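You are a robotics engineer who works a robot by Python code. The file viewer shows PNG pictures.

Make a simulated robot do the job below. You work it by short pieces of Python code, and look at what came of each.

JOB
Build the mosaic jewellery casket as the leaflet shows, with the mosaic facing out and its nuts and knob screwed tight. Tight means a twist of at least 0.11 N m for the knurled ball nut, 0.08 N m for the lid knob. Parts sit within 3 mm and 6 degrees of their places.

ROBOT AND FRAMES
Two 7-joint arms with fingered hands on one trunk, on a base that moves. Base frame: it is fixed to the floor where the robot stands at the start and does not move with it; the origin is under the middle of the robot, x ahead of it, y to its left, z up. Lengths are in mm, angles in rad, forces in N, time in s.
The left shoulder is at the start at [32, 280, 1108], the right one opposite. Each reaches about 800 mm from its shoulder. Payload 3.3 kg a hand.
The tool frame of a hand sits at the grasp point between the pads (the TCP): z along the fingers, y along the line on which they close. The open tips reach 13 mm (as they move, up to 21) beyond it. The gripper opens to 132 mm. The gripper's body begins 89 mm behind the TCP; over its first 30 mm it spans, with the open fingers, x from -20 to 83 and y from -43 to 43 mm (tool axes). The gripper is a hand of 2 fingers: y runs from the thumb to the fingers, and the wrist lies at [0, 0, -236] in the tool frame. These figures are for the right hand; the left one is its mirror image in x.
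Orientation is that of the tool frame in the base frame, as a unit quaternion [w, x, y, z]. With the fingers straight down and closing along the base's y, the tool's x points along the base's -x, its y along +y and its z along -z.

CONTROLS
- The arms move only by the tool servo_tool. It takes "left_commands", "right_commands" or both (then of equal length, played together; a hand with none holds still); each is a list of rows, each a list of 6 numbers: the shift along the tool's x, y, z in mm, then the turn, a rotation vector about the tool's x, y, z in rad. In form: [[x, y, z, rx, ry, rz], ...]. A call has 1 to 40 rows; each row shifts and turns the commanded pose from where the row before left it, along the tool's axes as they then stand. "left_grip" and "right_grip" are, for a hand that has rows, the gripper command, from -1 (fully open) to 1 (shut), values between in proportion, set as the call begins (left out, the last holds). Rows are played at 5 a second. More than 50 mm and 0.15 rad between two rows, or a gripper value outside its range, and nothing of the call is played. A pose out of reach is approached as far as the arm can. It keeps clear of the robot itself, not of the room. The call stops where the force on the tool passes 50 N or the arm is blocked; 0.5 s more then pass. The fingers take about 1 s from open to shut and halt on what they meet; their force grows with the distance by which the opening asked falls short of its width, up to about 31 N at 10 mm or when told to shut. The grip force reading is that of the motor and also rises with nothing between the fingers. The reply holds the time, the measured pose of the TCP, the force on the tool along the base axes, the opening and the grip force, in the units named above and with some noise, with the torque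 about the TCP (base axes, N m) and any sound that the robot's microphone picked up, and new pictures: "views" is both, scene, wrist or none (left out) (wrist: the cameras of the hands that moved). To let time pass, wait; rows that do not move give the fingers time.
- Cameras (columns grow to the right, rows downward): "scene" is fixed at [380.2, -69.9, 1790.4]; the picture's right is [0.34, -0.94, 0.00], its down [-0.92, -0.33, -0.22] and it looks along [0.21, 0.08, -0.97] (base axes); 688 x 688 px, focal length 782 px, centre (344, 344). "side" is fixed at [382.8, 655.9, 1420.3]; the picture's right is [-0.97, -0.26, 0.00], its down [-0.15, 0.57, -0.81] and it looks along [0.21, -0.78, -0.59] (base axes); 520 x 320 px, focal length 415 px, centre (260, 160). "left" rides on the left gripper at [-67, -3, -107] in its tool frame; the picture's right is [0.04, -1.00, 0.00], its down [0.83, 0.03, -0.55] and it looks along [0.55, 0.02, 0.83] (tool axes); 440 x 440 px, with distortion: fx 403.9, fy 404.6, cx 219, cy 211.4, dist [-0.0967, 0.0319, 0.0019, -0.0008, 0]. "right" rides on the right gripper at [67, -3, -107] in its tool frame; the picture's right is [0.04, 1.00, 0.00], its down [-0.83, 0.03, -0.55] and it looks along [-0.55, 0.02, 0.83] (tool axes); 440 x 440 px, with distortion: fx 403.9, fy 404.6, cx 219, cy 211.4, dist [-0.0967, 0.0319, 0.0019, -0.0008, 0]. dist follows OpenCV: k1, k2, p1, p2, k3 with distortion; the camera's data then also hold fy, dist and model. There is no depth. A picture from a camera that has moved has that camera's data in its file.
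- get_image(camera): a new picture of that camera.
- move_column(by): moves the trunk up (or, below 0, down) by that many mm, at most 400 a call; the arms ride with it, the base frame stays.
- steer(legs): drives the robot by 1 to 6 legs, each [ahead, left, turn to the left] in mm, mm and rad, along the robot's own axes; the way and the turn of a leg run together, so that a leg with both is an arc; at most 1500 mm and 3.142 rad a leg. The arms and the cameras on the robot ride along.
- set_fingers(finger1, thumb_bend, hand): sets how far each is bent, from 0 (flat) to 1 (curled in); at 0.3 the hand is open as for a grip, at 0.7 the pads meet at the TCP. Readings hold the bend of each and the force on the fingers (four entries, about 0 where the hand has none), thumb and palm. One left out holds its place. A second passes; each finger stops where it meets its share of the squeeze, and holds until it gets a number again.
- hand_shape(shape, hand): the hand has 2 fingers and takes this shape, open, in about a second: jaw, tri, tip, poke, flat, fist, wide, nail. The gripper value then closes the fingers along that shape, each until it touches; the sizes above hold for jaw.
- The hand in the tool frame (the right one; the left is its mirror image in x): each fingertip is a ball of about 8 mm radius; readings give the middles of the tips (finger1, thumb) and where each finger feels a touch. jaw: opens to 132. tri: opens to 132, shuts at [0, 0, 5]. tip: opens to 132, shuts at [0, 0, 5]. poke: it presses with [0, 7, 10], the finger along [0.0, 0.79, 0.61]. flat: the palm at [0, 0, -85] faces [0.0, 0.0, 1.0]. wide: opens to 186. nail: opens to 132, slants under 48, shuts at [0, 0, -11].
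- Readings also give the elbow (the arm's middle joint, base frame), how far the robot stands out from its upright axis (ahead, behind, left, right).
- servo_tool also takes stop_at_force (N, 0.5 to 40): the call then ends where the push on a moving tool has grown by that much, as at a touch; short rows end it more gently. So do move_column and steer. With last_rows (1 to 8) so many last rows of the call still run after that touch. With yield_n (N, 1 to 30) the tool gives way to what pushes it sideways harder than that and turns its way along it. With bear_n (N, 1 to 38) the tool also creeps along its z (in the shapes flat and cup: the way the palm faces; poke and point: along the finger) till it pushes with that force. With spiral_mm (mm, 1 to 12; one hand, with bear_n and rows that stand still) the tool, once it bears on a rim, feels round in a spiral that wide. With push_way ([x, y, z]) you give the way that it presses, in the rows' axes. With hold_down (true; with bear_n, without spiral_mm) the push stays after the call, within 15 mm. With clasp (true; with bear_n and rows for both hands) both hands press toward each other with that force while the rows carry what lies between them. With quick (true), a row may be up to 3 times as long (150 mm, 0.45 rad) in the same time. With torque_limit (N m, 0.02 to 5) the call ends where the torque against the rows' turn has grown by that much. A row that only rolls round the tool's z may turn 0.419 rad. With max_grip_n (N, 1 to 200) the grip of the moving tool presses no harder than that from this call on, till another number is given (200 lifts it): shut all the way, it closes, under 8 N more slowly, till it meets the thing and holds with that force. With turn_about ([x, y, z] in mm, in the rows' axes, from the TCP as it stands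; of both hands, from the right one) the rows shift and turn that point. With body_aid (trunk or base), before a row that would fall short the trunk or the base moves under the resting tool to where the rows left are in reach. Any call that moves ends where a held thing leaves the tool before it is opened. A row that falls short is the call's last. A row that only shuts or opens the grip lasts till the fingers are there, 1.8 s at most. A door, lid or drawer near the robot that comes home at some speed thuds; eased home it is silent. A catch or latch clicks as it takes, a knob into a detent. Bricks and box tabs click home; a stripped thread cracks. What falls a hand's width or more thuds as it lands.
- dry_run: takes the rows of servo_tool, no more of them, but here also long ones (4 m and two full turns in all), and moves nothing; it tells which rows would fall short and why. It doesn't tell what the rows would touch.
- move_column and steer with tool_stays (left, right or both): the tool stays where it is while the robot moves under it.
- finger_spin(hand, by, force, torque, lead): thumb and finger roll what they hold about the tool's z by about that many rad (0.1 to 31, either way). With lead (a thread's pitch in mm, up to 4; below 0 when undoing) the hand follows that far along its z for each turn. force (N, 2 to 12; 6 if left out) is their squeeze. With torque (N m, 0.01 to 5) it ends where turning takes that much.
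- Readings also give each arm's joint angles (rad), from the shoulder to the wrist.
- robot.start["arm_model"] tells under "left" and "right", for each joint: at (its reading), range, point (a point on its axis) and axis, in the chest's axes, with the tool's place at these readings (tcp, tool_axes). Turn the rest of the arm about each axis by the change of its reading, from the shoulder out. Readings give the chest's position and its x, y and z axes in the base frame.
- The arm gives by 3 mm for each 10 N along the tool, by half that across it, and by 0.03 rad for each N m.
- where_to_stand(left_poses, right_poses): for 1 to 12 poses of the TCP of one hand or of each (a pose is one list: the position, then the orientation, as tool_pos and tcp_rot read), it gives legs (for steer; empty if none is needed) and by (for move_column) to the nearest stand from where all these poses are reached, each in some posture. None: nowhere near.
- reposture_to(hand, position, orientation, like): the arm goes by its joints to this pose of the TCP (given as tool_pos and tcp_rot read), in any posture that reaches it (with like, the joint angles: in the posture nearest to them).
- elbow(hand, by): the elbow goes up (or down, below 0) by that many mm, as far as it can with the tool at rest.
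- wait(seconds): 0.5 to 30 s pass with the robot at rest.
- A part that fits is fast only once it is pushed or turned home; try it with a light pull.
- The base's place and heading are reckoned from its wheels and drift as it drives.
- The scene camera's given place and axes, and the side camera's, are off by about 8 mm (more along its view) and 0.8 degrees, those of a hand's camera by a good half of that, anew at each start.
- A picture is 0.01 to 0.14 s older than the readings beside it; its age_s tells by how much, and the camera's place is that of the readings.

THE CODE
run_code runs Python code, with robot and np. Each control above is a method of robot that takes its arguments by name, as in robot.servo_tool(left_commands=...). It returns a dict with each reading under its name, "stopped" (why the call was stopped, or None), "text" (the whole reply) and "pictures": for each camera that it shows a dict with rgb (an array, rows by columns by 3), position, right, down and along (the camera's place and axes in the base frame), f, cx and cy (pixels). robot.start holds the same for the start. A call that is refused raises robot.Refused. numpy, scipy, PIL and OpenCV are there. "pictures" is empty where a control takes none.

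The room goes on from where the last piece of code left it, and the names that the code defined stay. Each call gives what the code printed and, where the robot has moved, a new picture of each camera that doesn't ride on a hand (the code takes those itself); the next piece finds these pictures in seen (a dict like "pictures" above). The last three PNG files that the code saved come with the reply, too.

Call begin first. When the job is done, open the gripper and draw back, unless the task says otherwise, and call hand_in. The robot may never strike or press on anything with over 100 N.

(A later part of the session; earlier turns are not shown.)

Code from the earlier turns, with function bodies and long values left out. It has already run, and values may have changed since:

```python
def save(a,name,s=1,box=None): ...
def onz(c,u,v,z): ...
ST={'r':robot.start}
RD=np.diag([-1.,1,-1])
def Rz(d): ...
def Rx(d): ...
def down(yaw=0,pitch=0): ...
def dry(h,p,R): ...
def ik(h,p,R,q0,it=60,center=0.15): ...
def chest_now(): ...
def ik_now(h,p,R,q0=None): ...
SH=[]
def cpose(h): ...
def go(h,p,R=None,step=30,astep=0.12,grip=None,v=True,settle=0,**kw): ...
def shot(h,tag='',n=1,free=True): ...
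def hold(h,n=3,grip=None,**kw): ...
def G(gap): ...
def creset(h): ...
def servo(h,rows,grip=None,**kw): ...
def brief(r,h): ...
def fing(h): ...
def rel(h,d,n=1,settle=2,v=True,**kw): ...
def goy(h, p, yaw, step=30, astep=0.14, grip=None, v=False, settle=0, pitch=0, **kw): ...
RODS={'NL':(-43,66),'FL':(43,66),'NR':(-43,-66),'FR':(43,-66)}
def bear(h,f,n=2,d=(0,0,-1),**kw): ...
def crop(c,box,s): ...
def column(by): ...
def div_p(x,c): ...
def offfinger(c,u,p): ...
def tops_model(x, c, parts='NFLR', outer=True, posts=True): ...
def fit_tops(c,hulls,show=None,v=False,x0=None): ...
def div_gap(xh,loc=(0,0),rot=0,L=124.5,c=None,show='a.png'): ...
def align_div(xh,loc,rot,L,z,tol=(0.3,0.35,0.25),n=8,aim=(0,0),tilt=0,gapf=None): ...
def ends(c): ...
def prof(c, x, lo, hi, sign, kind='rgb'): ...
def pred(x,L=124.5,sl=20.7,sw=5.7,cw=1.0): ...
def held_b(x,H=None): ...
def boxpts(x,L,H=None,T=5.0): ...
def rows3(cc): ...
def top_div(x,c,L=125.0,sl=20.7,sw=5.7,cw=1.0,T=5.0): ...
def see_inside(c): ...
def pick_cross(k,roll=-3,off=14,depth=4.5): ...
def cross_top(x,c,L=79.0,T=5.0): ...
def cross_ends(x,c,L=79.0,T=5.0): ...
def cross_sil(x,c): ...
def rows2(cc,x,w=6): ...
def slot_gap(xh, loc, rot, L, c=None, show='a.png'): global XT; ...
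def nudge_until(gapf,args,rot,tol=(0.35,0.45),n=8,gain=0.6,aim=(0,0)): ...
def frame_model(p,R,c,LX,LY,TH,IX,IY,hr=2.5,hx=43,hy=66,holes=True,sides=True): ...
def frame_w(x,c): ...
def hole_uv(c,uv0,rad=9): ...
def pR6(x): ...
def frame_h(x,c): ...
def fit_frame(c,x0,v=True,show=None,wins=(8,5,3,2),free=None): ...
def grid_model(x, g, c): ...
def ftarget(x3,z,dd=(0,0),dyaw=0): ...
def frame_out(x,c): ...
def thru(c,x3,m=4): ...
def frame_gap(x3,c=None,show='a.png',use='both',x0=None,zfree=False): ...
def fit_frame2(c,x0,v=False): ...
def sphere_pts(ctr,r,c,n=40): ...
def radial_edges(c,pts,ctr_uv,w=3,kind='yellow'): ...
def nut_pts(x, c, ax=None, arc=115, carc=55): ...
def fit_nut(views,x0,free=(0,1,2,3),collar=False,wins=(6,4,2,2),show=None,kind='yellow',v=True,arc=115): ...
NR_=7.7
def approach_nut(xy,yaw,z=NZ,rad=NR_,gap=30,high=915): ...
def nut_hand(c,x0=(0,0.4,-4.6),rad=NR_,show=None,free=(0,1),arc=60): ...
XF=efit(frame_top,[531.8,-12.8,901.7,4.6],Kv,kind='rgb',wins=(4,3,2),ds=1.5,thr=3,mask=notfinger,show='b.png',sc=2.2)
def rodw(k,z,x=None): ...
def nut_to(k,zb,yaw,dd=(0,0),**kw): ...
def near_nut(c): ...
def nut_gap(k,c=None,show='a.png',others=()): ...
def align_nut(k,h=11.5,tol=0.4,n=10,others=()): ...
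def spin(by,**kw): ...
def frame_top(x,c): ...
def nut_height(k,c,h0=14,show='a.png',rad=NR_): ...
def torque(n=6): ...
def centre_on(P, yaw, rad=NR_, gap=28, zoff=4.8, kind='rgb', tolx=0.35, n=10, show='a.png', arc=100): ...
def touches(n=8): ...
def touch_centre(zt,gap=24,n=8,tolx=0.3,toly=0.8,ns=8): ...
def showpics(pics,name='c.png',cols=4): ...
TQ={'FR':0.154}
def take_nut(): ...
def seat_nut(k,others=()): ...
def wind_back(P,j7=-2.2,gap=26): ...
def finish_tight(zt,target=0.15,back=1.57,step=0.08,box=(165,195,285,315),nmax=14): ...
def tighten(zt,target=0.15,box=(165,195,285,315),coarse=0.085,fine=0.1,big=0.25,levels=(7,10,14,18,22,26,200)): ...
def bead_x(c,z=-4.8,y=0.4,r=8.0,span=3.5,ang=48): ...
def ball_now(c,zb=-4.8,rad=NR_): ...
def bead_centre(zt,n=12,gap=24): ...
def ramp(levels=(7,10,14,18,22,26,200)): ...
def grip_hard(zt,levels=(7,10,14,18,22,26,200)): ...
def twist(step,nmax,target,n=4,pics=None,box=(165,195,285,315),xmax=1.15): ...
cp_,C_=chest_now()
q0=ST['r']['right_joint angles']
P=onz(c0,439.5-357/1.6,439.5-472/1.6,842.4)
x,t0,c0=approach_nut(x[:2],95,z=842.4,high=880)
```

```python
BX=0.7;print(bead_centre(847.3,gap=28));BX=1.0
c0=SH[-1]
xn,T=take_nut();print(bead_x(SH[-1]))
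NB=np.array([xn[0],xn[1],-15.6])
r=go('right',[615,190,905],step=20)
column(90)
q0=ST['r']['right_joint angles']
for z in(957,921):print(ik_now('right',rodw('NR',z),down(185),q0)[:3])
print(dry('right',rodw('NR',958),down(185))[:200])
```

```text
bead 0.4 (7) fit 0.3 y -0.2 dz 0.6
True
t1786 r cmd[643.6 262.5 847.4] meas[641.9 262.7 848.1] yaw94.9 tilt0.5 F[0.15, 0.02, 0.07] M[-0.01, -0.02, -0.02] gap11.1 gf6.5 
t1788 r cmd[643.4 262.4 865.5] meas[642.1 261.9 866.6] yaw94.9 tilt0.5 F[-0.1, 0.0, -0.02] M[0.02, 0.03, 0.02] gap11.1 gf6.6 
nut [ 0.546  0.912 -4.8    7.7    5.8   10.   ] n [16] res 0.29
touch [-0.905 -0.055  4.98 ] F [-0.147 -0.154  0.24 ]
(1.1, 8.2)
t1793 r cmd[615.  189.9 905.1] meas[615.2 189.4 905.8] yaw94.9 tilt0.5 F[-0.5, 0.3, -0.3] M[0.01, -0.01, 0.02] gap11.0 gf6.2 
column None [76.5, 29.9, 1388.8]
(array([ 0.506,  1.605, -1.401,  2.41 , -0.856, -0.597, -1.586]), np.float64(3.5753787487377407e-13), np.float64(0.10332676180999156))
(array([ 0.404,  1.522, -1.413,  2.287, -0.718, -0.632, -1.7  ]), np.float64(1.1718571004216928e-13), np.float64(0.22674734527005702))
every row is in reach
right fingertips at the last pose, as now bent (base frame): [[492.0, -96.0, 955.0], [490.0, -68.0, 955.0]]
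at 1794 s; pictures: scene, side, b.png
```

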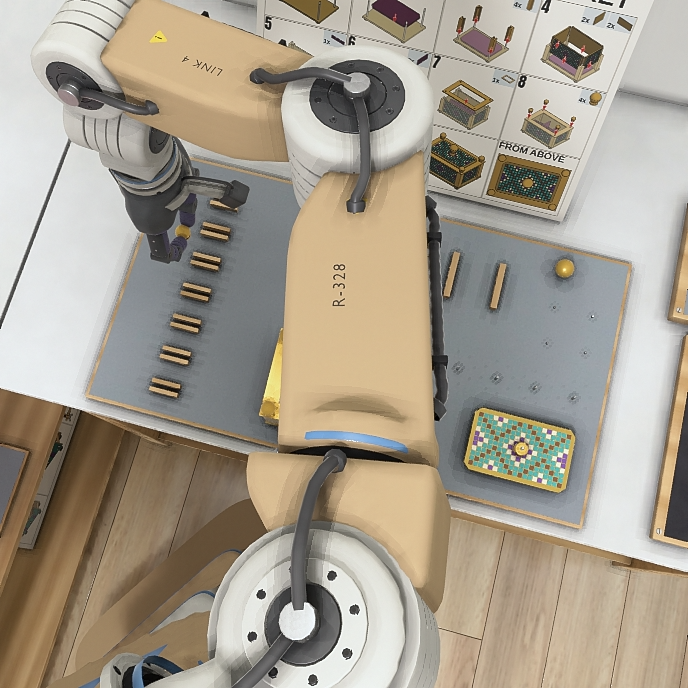

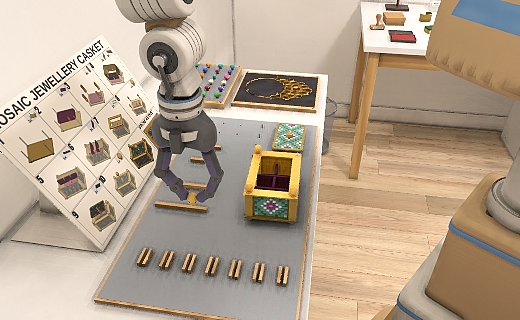

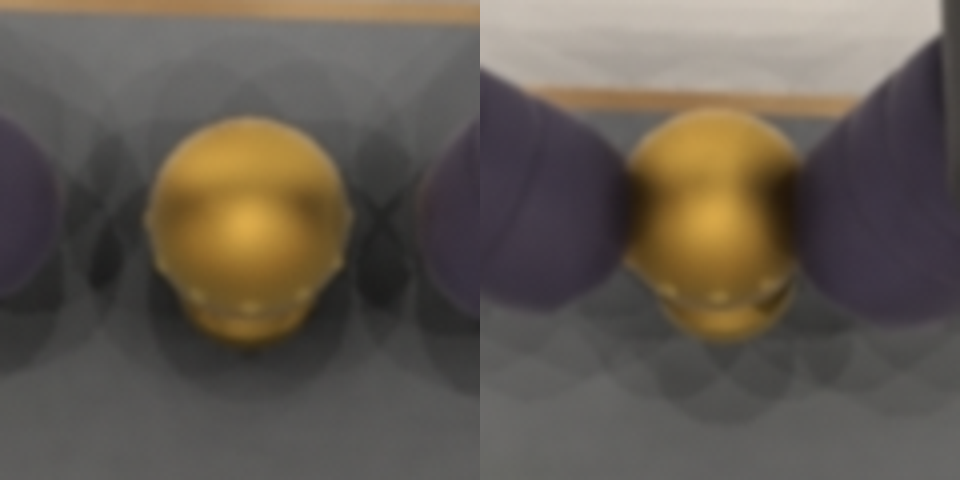

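```python
NB=np.array([0.4,-0.05,-15.6])
r=goy('right',[560,20,970],140,step=22)
r=nut_to('NR',942,185,step=22)
r=nut_to('NR',926,185,step=10,settle=2)
d,c=nut_gap('NR',others=('FR','NL','FL'));print(ST['r']['right_joint angles'],bead_x(c))
save(crop(c,(165,195,285,335),5),'b.png')
```

```text
t1798 r cmd[490.7 -81.3 957.9] meas[489.4 -82.3 958.4] yaw-175.3 tilt0.3 F[1.9, -0.5, -0.3] M[0.04, 0.0, 0.02] gap11.1 gf5.9 
t1800 r cmd[491.  -80.5 942. ] meas[490.1 -79.5 943. ] yaw-175.0 tilt0.3 F[-0.17, 0.04, -0.32] M[-0.01, 0.03, 0.0] gap11.1 gf6.0 
frame [525.216 -11.84  901.661   6.812] nut bottom rel rod [-0.339  2.678 25.413]
[0.929, 1.567, -1.874, 2.367, -0.803, -0.625, -1.625] (-2.7, 22.2)
at 1800 s; pictures: scene, side, a.png, b.png
```

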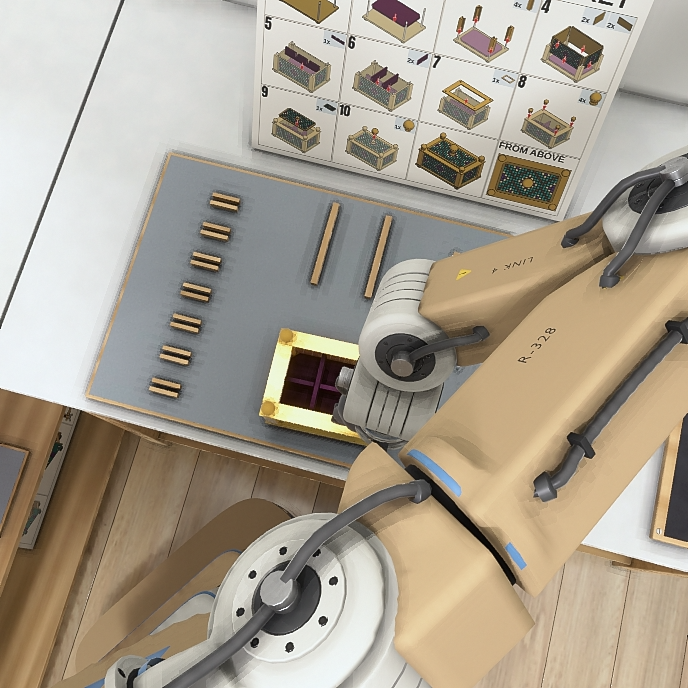

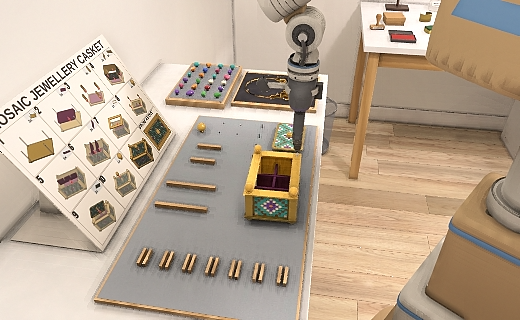

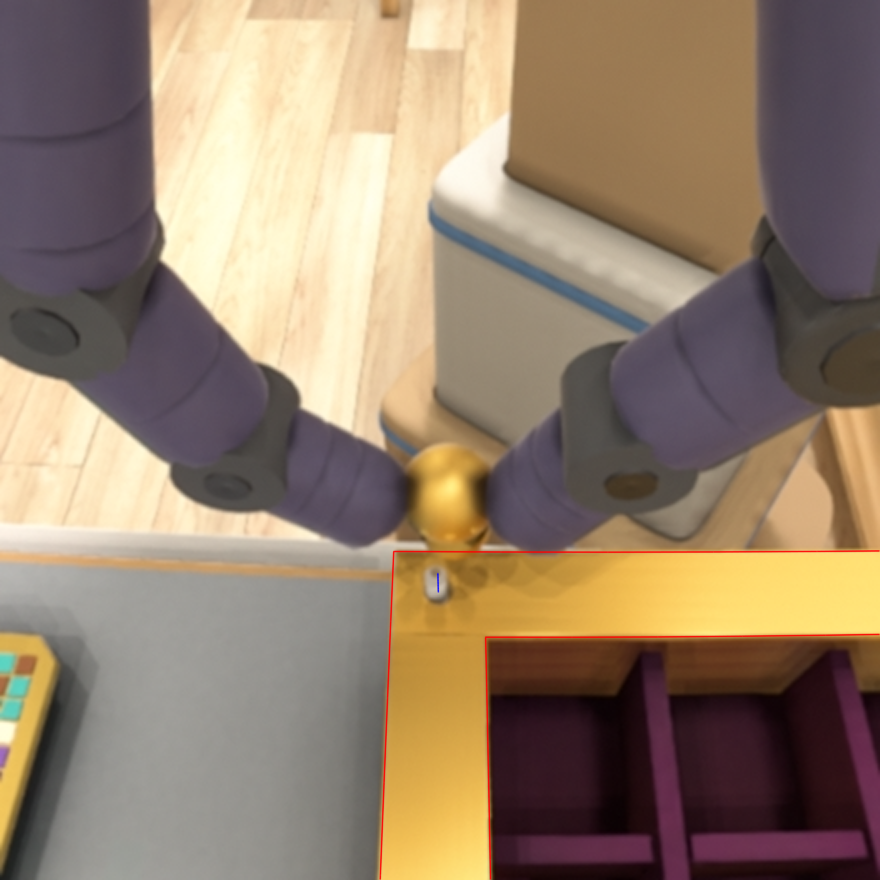

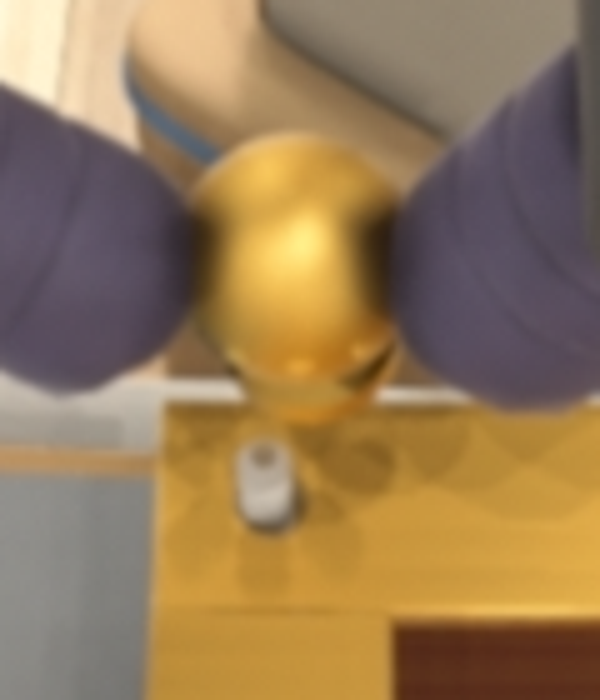

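```python
NB=np.array([0.4,-0.4,-15.5])
Ru=Rz(185)@Rx(7);print('nut axis',Ru@Rx(-7)@[0,0,1])
R=Ru@RD;p=rodw('NR',921,[525.2,-11.8,901.66,6.8])-Ru@NB
r=go('right',p,R,step=4,astep=0.04,settle=2)
XF[[0,1,3]]=[525.5,-11.3,6.75]
d,F=seat_nut('NR',('FR','NL','FL'))
```

```text
nut axis [-0. -0.  1.]
t1801 r cmd[490.9 -80.7 936. ] meas[492.2 -79.8 934.4] yaw-174.8 tilt6.8 F[0.21, -0.48, -0.08] M[-0.05, -0.01, 0.05] gap11.1 gf7.0 
frame [525.517 -11.615 901.661   7.13 ] nut bottom rel rod [ 0.502  0.855 17.825]
frame [526.218 -12.551 901.661   6.485] nut bottom rel rod [ 0.256  0.38  11.887]
frame [525.837 -12.488 901.661   6.963] nut bottom rel rod [-0.003  0.592 11.584]
frame [525.45  -11.827 901.661   7.298] nut bottom rel rod [-0.196  0.549 11.954]
frame [525.276 -11.241 901.661   7.057] nut bottom rel rod [-0.564 -0.804 11.021]
frame [526.857 -11.718 901.661   6.438] nut bottom rel rod [-0.007 -0.983 11.666]
frame [526.756 -11.678 901.661   6.518] nut bottom rel rod [ 0.001 -0.015 10.853]
t1809 r cmd[492.4 -80.3 921.9] meas[492.4 -80.3 921.9] yaw-174.8 tilt6.9 F[0.21, -0.21, -0.36] M[-0.01, -0.01, 0.03] gap10.8 gf6.4 
t1810 r cmd[492.4 -80.3 921.9] meas[492.4 -80.3 921.9] yaw-174.8 tilt6.9 F[1.81, -0.65, -1.3] M[-0.01, -0.01, 0.02] gap10.9 gf6.3 
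t1811 r cmd[492.6 -80.4 921.8] meas[492.2 -80.4 921.6] yaw-174.8 tilt6.9 F[2.4, -0.18, 0.72] M[0.01, -0.04, -0.04] gap10.9 gf5.9 
t1812 r cmd[492.3 -80.5 921.4] meas[492.3 -80.5 921.4] yaw-174.8 tilt6.9 F[2.26, 0.17, 1.07] M[-0.01, -0.02, -0.03] gap11.0 gf6.3 
t1813 r cmd[492.3 -80.5 921.4] meas[492.3 -80.5 921.4] yaw-174.8 tilt6.9 F[1.9, 0.55, 1.21] M[0.01, -0.01, 0.0] gap11.0 gf6.2 
t1814 r cmd[493.3 -80.6 921.4] meas[493.7 -80.9 921.3] yaw-174.8 tilt6.9 F[0.35, 0.74, 1.67] M[-0.01, -0.02, 0.01] gap11.0 gf5.8 
   tips [[0.3, 13.6, 4.5], [-0.4, -14.3, 4.4]] touch [[-2.1, 7.2, 6.1], [-1.1, -7.1, 5.1]] ff [5.5, 0.1, 0.0, 0.0, 5.6, 0.0]
frame [526.789 -11.558 901.661   6.252] nut bottom rel rod [ 2.157 -0.425  4.244]
at 1814 s; pictures: scene, side, a.png, b.png
```

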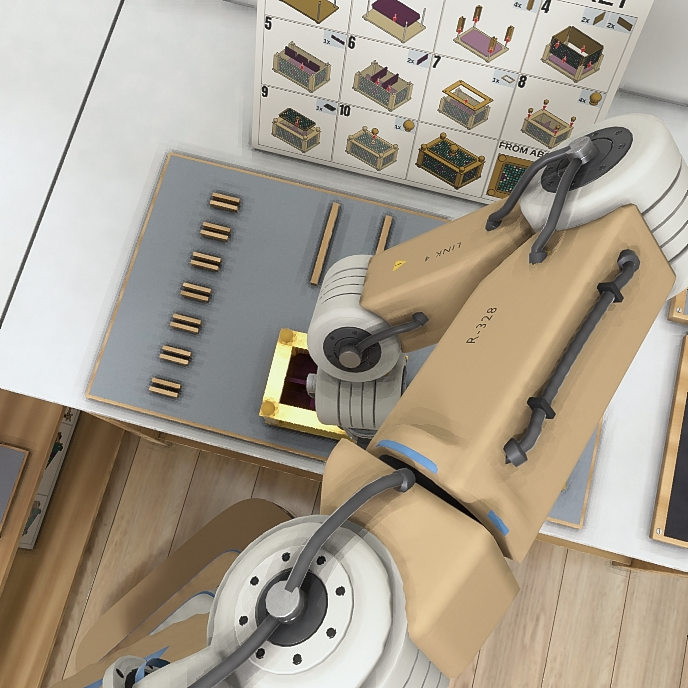

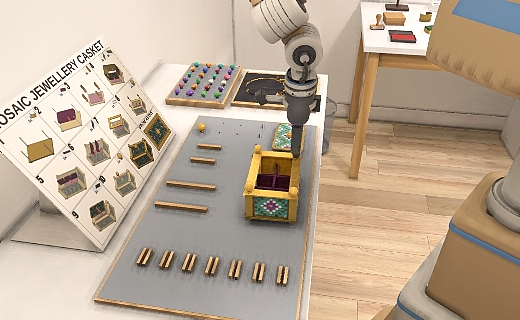

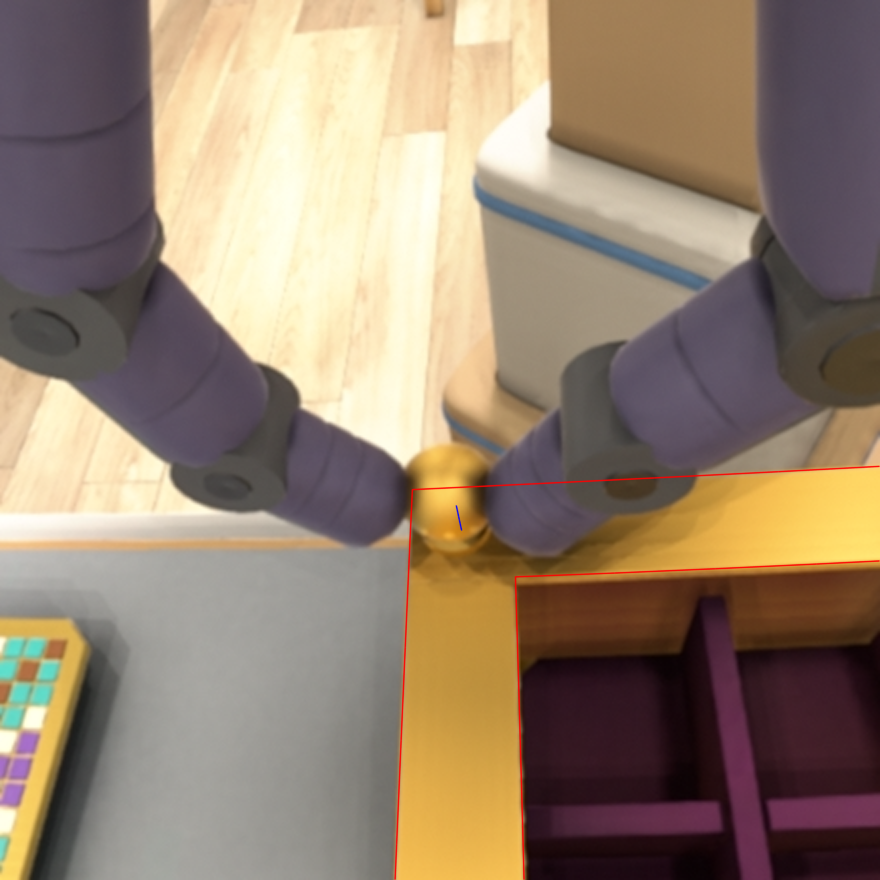

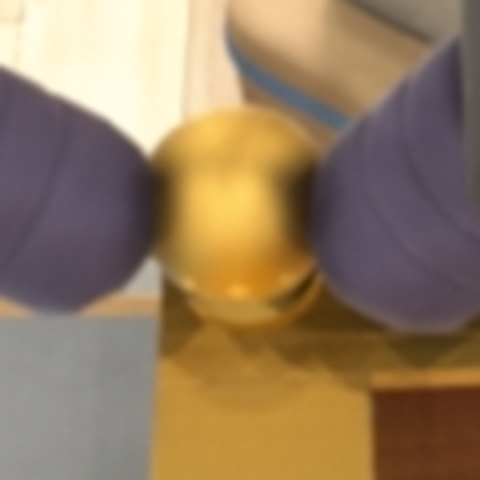

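```python
import inspect
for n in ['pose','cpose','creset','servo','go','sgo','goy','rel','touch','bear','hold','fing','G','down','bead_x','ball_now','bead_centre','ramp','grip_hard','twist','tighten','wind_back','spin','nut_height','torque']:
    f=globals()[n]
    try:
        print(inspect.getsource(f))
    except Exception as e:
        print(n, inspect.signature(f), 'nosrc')
```

```text
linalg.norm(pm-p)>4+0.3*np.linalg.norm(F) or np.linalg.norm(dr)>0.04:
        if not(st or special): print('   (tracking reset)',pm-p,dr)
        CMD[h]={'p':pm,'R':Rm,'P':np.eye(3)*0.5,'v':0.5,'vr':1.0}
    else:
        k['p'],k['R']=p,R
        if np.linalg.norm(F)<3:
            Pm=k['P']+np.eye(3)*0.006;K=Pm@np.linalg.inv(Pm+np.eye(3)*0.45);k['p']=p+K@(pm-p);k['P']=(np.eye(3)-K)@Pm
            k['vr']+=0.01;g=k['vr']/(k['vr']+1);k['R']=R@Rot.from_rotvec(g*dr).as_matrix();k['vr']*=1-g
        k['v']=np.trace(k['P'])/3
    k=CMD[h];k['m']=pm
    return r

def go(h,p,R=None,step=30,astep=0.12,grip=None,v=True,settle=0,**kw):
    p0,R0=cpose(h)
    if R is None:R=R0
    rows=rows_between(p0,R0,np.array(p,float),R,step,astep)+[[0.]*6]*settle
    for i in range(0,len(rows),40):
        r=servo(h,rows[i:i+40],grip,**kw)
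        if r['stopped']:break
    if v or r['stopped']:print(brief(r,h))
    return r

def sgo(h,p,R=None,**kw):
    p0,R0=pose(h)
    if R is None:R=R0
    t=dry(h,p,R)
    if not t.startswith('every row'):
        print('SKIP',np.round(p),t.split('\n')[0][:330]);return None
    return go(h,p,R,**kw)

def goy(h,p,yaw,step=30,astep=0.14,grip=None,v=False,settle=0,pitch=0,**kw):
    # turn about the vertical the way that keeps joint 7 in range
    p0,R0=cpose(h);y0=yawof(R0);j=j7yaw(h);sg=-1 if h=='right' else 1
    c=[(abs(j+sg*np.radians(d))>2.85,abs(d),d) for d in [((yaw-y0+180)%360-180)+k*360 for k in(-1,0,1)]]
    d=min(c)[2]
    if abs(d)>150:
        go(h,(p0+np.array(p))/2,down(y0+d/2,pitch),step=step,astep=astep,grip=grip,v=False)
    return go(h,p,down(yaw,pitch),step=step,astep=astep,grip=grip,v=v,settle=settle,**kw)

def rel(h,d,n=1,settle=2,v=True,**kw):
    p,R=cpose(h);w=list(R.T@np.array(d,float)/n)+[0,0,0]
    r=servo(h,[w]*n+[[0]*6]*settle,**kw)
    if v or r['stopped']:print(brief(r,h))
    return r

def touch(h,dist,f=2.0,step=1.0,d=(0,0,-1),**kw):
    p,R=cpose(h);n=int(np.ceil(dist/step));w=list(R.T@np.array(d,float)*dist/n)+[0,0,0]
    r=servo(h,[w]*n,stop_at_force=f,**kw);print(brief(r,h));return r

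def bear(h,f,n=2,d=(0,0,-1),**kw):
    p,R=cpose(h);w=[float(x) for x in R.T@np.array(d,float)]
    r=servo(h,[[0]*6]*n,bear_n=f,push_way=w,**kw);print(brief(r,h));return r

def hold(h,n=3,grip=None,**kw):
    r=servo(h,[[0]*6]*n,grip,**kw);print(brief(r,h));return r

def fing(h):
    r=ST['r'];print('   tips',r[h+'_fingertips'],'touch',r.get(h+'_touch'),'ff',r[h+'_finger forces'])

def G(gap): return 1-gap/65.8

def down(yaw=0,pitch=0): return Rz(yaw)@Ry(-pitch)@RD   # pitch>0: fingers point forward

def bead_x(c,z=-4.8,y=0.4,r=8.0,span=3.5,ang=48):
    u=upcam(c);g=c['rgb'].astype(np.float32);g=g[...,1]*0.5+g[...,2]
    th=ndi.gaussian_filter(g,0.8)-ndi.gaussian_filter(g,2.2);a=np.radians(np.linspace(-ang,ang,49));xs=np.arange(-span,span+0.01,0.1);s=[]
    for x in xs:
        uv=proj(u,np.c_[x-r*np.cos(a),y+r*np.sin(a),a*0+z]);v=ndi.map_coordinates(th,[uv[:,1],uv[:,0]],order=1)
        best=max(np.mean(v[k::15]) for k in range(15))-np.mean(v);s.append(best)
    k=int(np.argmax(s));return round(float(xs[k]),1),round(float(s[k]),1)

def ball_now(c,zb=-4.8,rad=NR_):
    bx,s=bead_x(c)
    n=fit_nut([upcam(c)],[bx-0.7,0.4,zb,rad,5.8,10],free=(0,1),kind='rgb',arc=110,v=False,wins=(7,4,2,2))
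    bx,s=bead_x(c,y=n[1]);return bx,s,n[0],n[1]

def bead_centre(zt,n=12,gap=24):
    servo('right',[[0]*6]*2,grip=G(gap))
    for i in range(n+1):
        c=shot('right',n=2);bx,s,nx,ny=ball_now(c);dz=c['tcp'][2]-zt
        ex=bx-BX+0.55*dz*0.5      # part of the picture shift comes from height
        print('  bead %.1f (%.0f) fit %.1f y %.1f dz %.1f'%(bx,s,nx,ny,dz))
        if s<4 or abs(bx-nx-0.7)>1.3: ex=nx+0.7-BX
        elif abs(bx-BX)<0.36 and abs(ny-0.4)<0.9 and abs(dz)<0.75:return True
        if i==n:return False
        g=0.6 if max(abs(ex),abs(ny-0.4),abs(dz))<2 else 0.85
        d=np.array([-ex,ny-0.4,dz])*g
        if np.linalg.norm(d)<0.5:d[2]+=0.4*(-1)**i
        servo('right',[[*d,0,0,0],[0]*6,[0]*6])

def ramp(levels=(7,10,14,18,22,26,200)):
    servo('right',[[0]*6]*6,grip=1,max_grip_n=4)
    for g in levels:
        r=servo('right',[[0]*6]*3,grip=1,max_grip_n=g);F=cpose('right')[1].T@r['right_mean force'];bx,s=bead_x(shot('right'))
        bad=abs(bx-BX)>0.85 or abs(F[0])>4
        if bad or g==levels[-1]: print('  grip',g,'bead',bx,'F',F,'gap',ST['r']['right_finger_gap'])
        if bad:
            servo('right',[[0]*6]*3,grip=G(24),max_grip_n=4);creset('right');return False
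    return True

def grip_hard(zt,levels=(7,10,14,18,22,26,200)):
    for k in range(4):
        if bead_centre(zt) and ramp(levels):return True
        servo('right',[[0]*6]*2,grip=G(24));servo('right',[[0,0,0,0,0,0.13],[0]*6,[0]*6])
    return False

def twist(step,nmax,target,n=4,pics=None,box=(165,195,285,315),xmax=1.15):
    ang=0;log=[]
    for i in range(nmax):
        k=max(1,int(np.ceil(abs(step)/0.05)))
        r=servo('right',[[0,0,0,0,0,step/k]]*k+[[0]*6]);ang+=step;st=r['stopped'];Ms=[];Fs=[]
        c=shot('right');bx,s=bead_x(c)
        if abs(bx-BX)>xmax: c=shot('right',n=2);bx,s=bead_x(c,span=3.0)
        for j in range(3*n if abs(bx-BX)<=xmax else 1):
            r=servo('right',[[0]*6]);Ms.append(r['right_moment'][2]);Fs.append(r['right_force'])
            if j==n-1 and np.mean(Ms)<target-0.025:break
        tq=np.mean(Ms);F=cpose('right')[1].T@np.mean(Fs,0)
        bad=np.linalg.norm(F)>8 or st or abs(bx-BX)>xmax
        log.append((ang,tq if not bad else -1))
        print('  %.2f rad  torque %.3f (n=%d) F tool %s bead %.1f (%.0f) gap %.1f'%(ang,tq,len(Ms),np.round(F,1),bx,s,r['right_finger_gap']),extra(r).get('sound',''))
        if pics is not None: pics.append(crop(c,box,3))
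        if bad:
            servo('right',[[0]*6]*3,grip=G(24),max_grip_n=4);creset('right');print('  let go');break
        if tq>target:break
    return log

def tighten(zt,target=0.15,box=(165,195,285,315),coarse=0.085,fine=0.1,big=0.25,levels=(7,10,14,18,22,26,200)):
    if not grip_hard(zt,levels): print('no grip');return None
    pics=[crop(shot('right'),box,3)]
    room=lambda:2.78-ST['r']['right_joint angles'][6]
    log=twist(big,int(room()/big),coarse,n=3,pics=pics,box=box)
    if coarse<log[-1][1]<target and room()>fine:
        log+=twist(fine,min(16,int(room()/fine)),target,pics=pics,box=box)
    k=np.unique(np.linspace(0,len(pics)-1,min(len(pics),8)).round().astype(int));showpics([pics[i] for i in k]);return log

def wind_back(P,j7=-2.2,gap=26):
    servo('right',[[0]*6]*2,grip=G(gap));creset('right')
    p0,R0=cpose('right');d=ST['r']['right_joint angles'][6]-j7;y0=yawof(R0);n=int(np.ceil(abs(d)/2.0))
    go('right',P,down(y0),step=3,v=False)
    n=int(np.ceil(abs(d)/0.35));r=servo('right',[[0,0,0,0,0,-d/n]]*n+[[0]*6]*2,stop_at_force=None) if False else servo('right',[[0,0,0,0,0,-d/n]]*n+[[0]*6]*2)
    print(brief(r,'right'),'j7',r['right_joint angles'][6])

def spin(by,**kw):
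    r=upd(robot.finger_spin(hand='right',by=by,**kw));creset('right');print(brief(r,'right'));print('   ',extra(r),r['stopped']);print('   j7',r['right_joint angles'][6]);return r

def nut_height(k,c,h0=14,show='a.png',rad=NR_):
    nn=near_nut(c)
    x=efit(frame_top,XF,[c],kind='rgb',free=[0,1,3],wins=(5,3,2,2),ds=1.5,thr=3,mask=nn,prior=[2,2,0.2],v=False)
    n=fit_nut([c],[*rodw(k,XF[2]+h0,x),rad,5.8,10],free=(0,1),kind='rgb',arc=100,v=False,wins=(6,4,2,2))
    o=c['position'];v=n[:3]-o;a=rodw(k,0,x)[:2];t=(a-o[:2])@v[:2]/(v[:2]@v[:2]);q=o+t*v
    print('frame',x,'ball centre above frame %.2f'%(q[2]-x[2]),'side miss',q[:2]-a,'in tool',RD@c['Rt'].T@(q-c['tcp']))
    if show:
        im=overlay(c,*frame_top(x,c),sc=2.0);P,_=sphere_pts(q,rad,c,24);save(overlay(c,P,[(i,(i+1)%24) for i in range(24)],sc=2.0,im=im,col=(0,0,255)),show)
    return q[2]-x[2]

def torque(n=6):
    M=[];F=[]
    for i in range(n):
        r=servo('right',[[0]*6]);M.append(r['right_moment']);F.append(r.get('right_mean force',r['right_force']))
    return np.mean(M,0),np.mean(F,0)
at 1814 s; pictures: none, as the robot has not moved
```

```python
print(XF, rodw(0,920),rodw(1,920),rodw(2,920),rodw(3,920))
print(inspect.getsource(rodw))
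r=servo('right',[[0]*6]*4,grip=G(26));print(brief(r,'right'));creset('right')
p,R=cpose('right')
go('right',[492.8,-80.7,921.0],down(185),step=2,astep=0.04,settle=2)
c=shot('right',n=2);print(ball_now(c));save(crop(c,(0,0,440,440),2),'a.png')
print(ST['r']['right_joint angles'])
```

```text
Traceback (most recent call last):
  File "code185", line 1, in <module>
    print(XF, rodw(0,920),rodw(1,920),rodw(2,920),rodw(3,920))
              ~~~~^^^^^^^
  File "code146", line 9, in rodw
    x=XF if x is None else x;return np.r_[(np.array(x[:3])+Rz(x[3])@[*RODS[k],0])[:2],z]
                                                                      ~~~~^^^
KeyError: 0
at 1814 s; pictures: none, as the robot has not moved
```

```python
print(XF, {k:rodw(k,920) for k in RODS})
r=servo('right',[[0]*6]*4,grip=G(26));print(brief(r,'right'));creset('right')
p,R=cpose('right')
go('right',[492.8,-80.7,921.0],down(185),step=2,astep=0.04,settle=2)
c=shot('right',n=2);print(ball_now(c));save(crop(c,(0,0,440,440),2),'a.png')
print(ST['r']['right_joint angles'])
```

```text
[525.5   -11.3   901.661   6.75 ] {'NL': array([475.041,  49.188, 920.   ]), 'FL': array([560.444,  59.297, 920.   ]), 'NR': array([490.556, -81.897, 920.   ]), 'FR': array([575.959, -71.788, 920.   ])}
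t1816 r cmd[493.3 -80.6 921.4] meas[493.7 -80.9 921.3] yaw-174.8 tilt6.9 F[0.04, -0.07, 0.54] M[-0.02, 0.01, -0.03] gap25.8 gf0.0 
t1817 r cmd[492.3 -80.3 920.9] meas[491.9 -79.8 920.9] yaw-175.2 tilt0.6 F[-0.05, 0.67, -0.03] M[0.02, -0.03, 0.02] gap25.7 gf0.1 
(1.7, 13.4, np.float64(1.7482212221917799), np.float64(1.6686943421592808))
[0.967, 1.52, -1.998, 2.281, -0.688, -0.618, -1.693]
at 1817 s; pictures: scene, side, a.png
```

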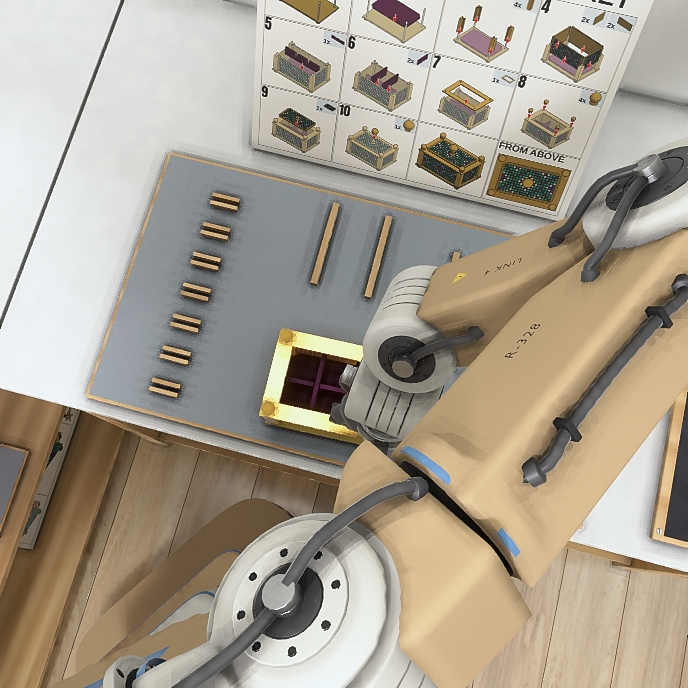

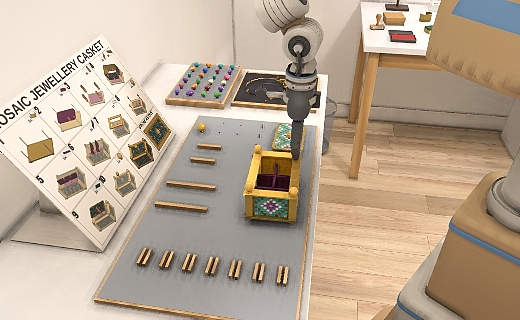

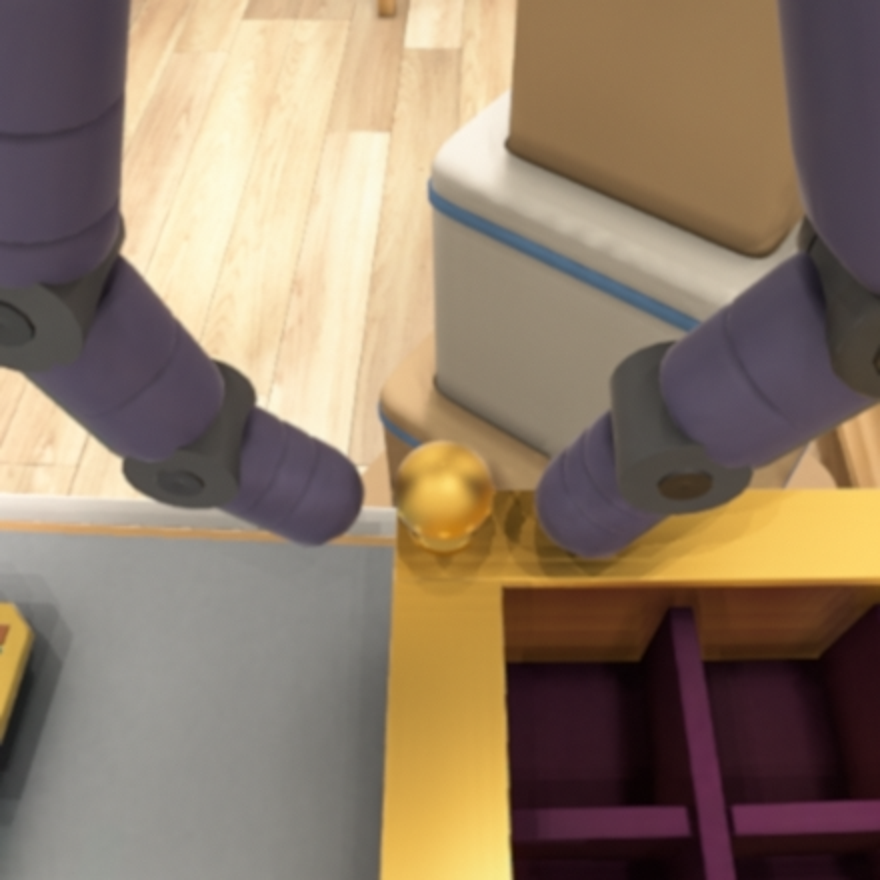

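```python
h=nut_height('NR',c)
print(bead_centre(920.3))
c=shot('right',n=2);nut_height('NR',c,show='b.png');print(brief(ST['r'],'right'))
```

```text
frame [525.229 -10.611 901.661   6.655] ball centre above frame 14.35 side miss [ 0.082 -0.611] in tool [ 1.878  1.667 -4.905]
  bead 1.7 (12) fit 1.8 y 1.4 dz 0.6
  bead 0.7 (12) fit 0.7 y 0.2 dz 0.9
  bead 1.2 (13) fit 1.5 y 0.3 dz 0.5
True
frame [526.117 -11.719 901.661   6.813] ball centre above frame 15.42 side miss [ 0.05  -0.467] in tool [ 0.92   0.234 -3.72 ]
t1819 r cmd[492.  -81.8 920.5] meas[492.3 -82.8 920.9] yaw-175.2 tilt0.3 F[0.56, 0.1, -0.01] M[0.02, -0.02, 0.02] gap24.0 gf0.0
at 1819 s; pictures: scene, side, a.png, b.png
```

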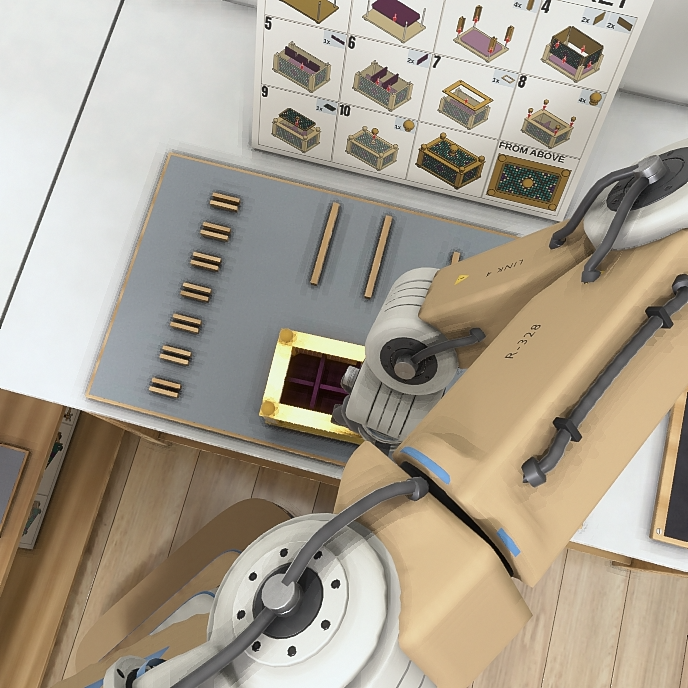

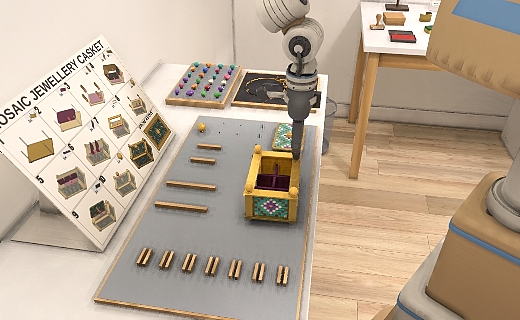

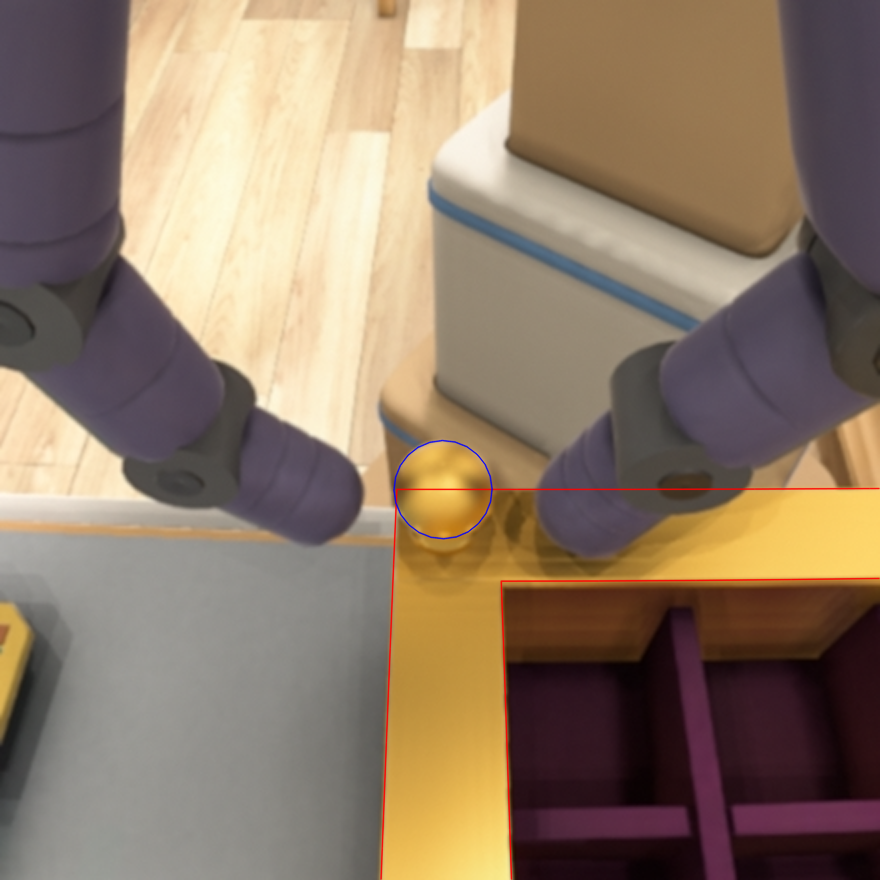

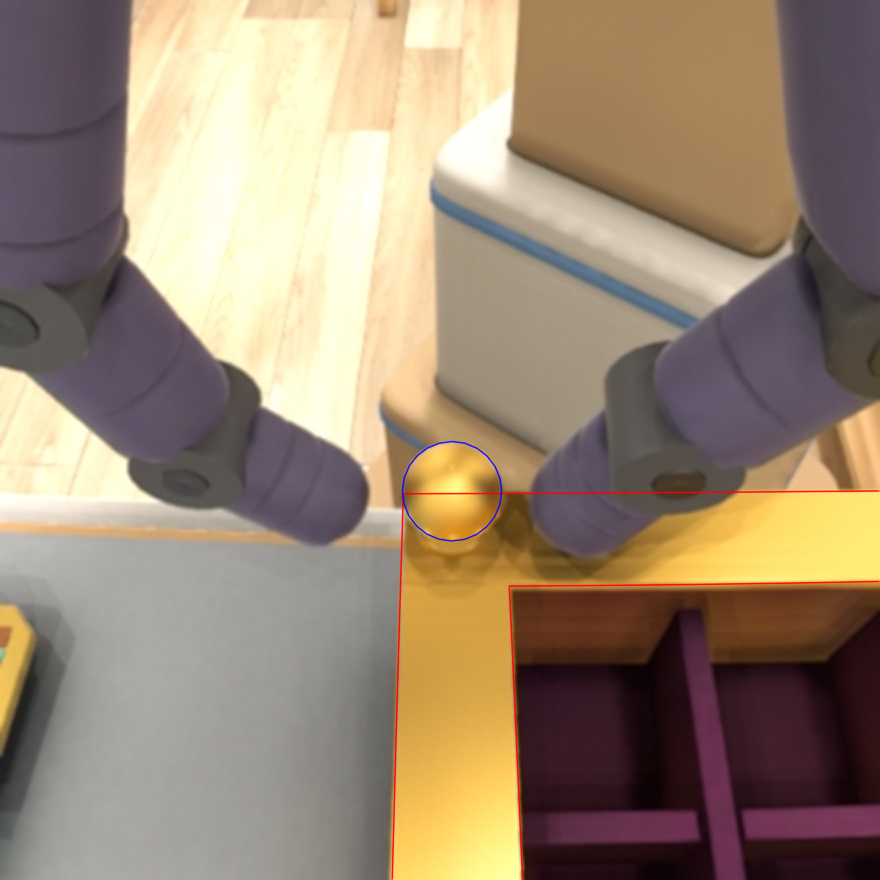

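```python
r=servo('right',[[0]*6]*6,grip=1,max_grip_n=6);print(brief(r,'right'));fing('right')
c=shot('right');print(ball_now(c));pics=[crop(c,(165,195,285,315),3)]
bear('right',2.0,13)
c=shot('right');print(ball_now(c));pics.append(crop(c,(165,195,285,315),3));nut_height('NR',c,show=None)
spin(3.2,lead=0.7,torque=0.1,force=6)
c=shot('right',n=2);print(ball_now(c));pics.append(crop(c,(165,195,285,315),3));nut_height('NR',c,show='b.png')
showpics(pics)
```

```text
t1821 r cmd[492.  -81.8 920.5] meas[492.3 -82.8 920.9] yaw-175.2 tilt0.3 F[-0.01, 0.11, 0.2] M[0.0, -0.02, 0.03] gap12.6 gf6.2 
   tips [[0.1, 13.8, 5.0], [0.5, -14.0, 4.4]] touch [[-0.7, 8.4, 4.9], [-1.5, -7.9, 4.4]] ff [5.2, 0.0, 0.0, 0.0, 5.1, 0.0]
(1.8, 10.9, np.float64(1.981731768602231), np.float64(1.1274095315351969))
t1824 r cmd[491.2 -81.9 919.1] meas[491.2 -81.9 919.1] yaw-175.2 tilt0.3 F[-0.1, 0.08, 1.8] M[0.01, -0.02, 0.02] gap13.5 gf6.2 
(2.4, 10.6, np.float64(2.692392387831302), np.float64(1.1540940012135759))
frame [525.818 -11.472 901.661   6.481] ball centre above frame 15.84 side miss [ 0.122 -1.023] in tool [ 0.595  0.979 -1.598]
t1832 r cmd[489.3 -82.5 919.3] meas[490.  -84.3 919.1] yaw1.7 tilt0.3 F[-0.47, 0.0, 0.09] M[0.03, 0.04, 0.03] gap19.8 gf0.1 
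    {'fingers rolled': 3.194, 'strokes': 2} None
   j7 1.485
(0.8, 10.9, np.float64(1.409040613325563), np.float64(0.920708160522147))
frame [525.497 -10.506 901.661   6.699] ball centre above frame 13.17 side miss [ 0.026 -0.441] in tool [ 1.267  0.909 -4.463]
at 1832 s; pictures: scene, side, b.png, c.png
```

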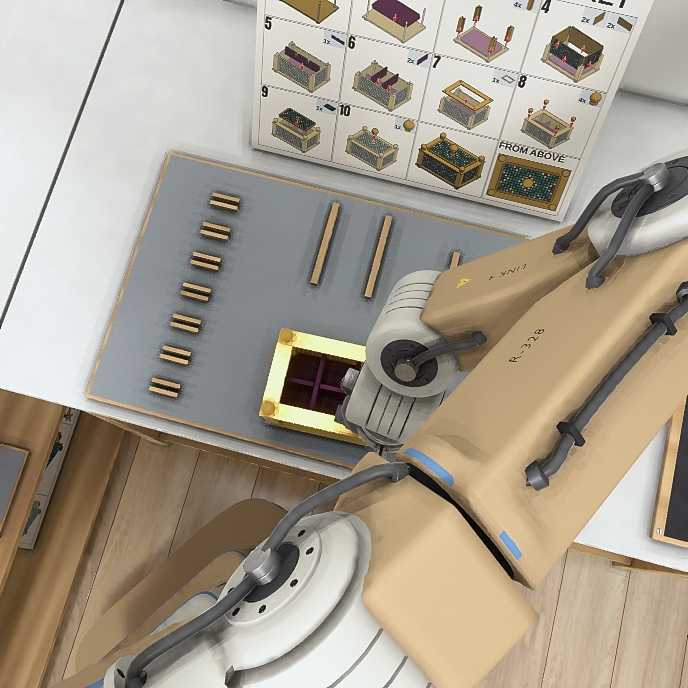

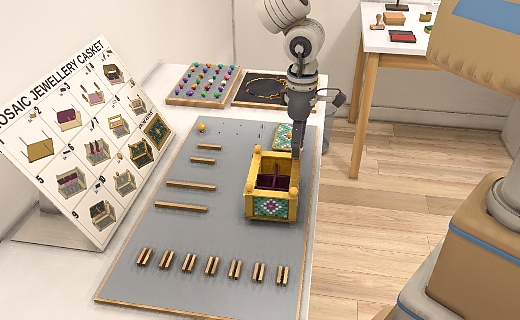

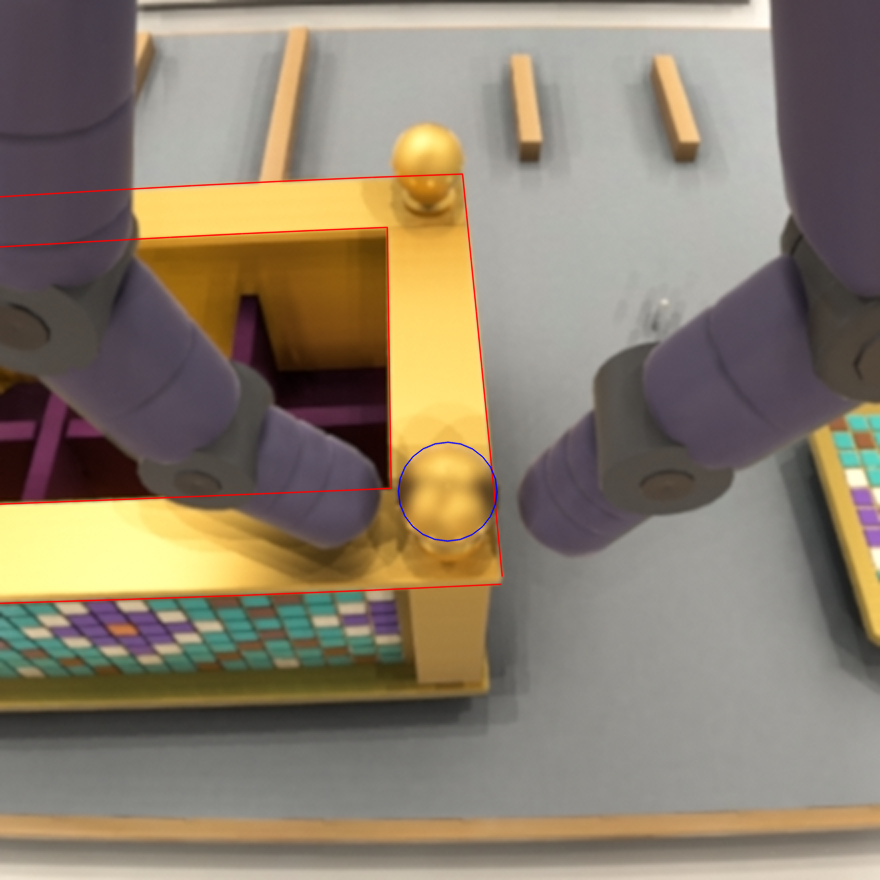

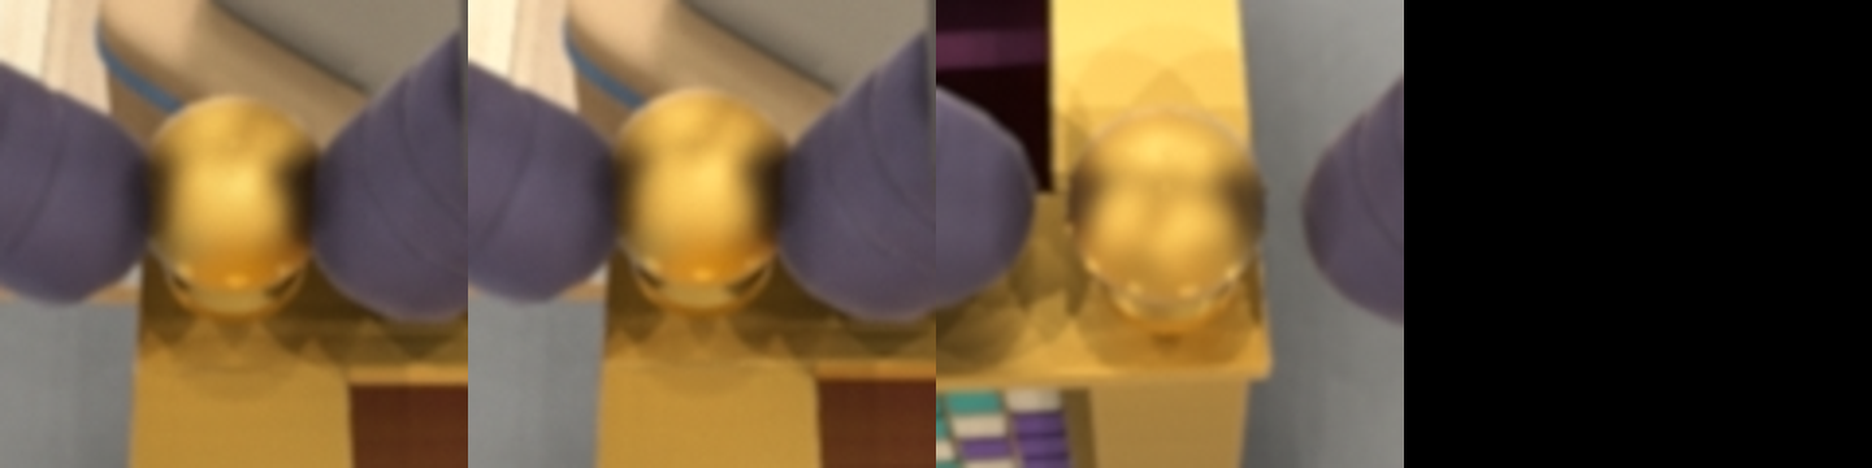

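```python
print(bead_centre(919.3))
c=shot('right',n=2);nut_height('NR',c,show=None)
spin(12.5,lead=0.7,torque=0.1,force=6)
c=shot('right',n=2);print(ball_now(c));nut_height('NR',c,h0=12,show='b.png')
```

```text
bead 0.8 (11) fit 1.1 y 0.9 dz 0.0
True
frame [525.495 -10.505 901.661   6.68 ] ball centre above frame 12.62 side miss [ 0.031 -0.524] in tool [ 1.24   0.84  -5.017]
t1880 r cmd[489.3 -82.2 917.4] meas[488.6 -81.8 916.8] yaw5.2 tilt1.0 F[0.03, -0.04, -0.48] M[0.02, 0.02, 0.03] gap19.7 gf0.0 
    {'fingers rolled': 12.497, 'strokes': 5} None
   j7 1.433
(2.0, 11.0, np.float64(2.095447296865315), np.float64(-0.018042089791343405))
frame [526.514 -11.14  901.661   6.534] ball centre above frame 11.81 side miss [ 0.047 -0.508] in tool [ 2.103 -0.062 -3.902]
at 1880 s; pictures: scene, side, b.png
```

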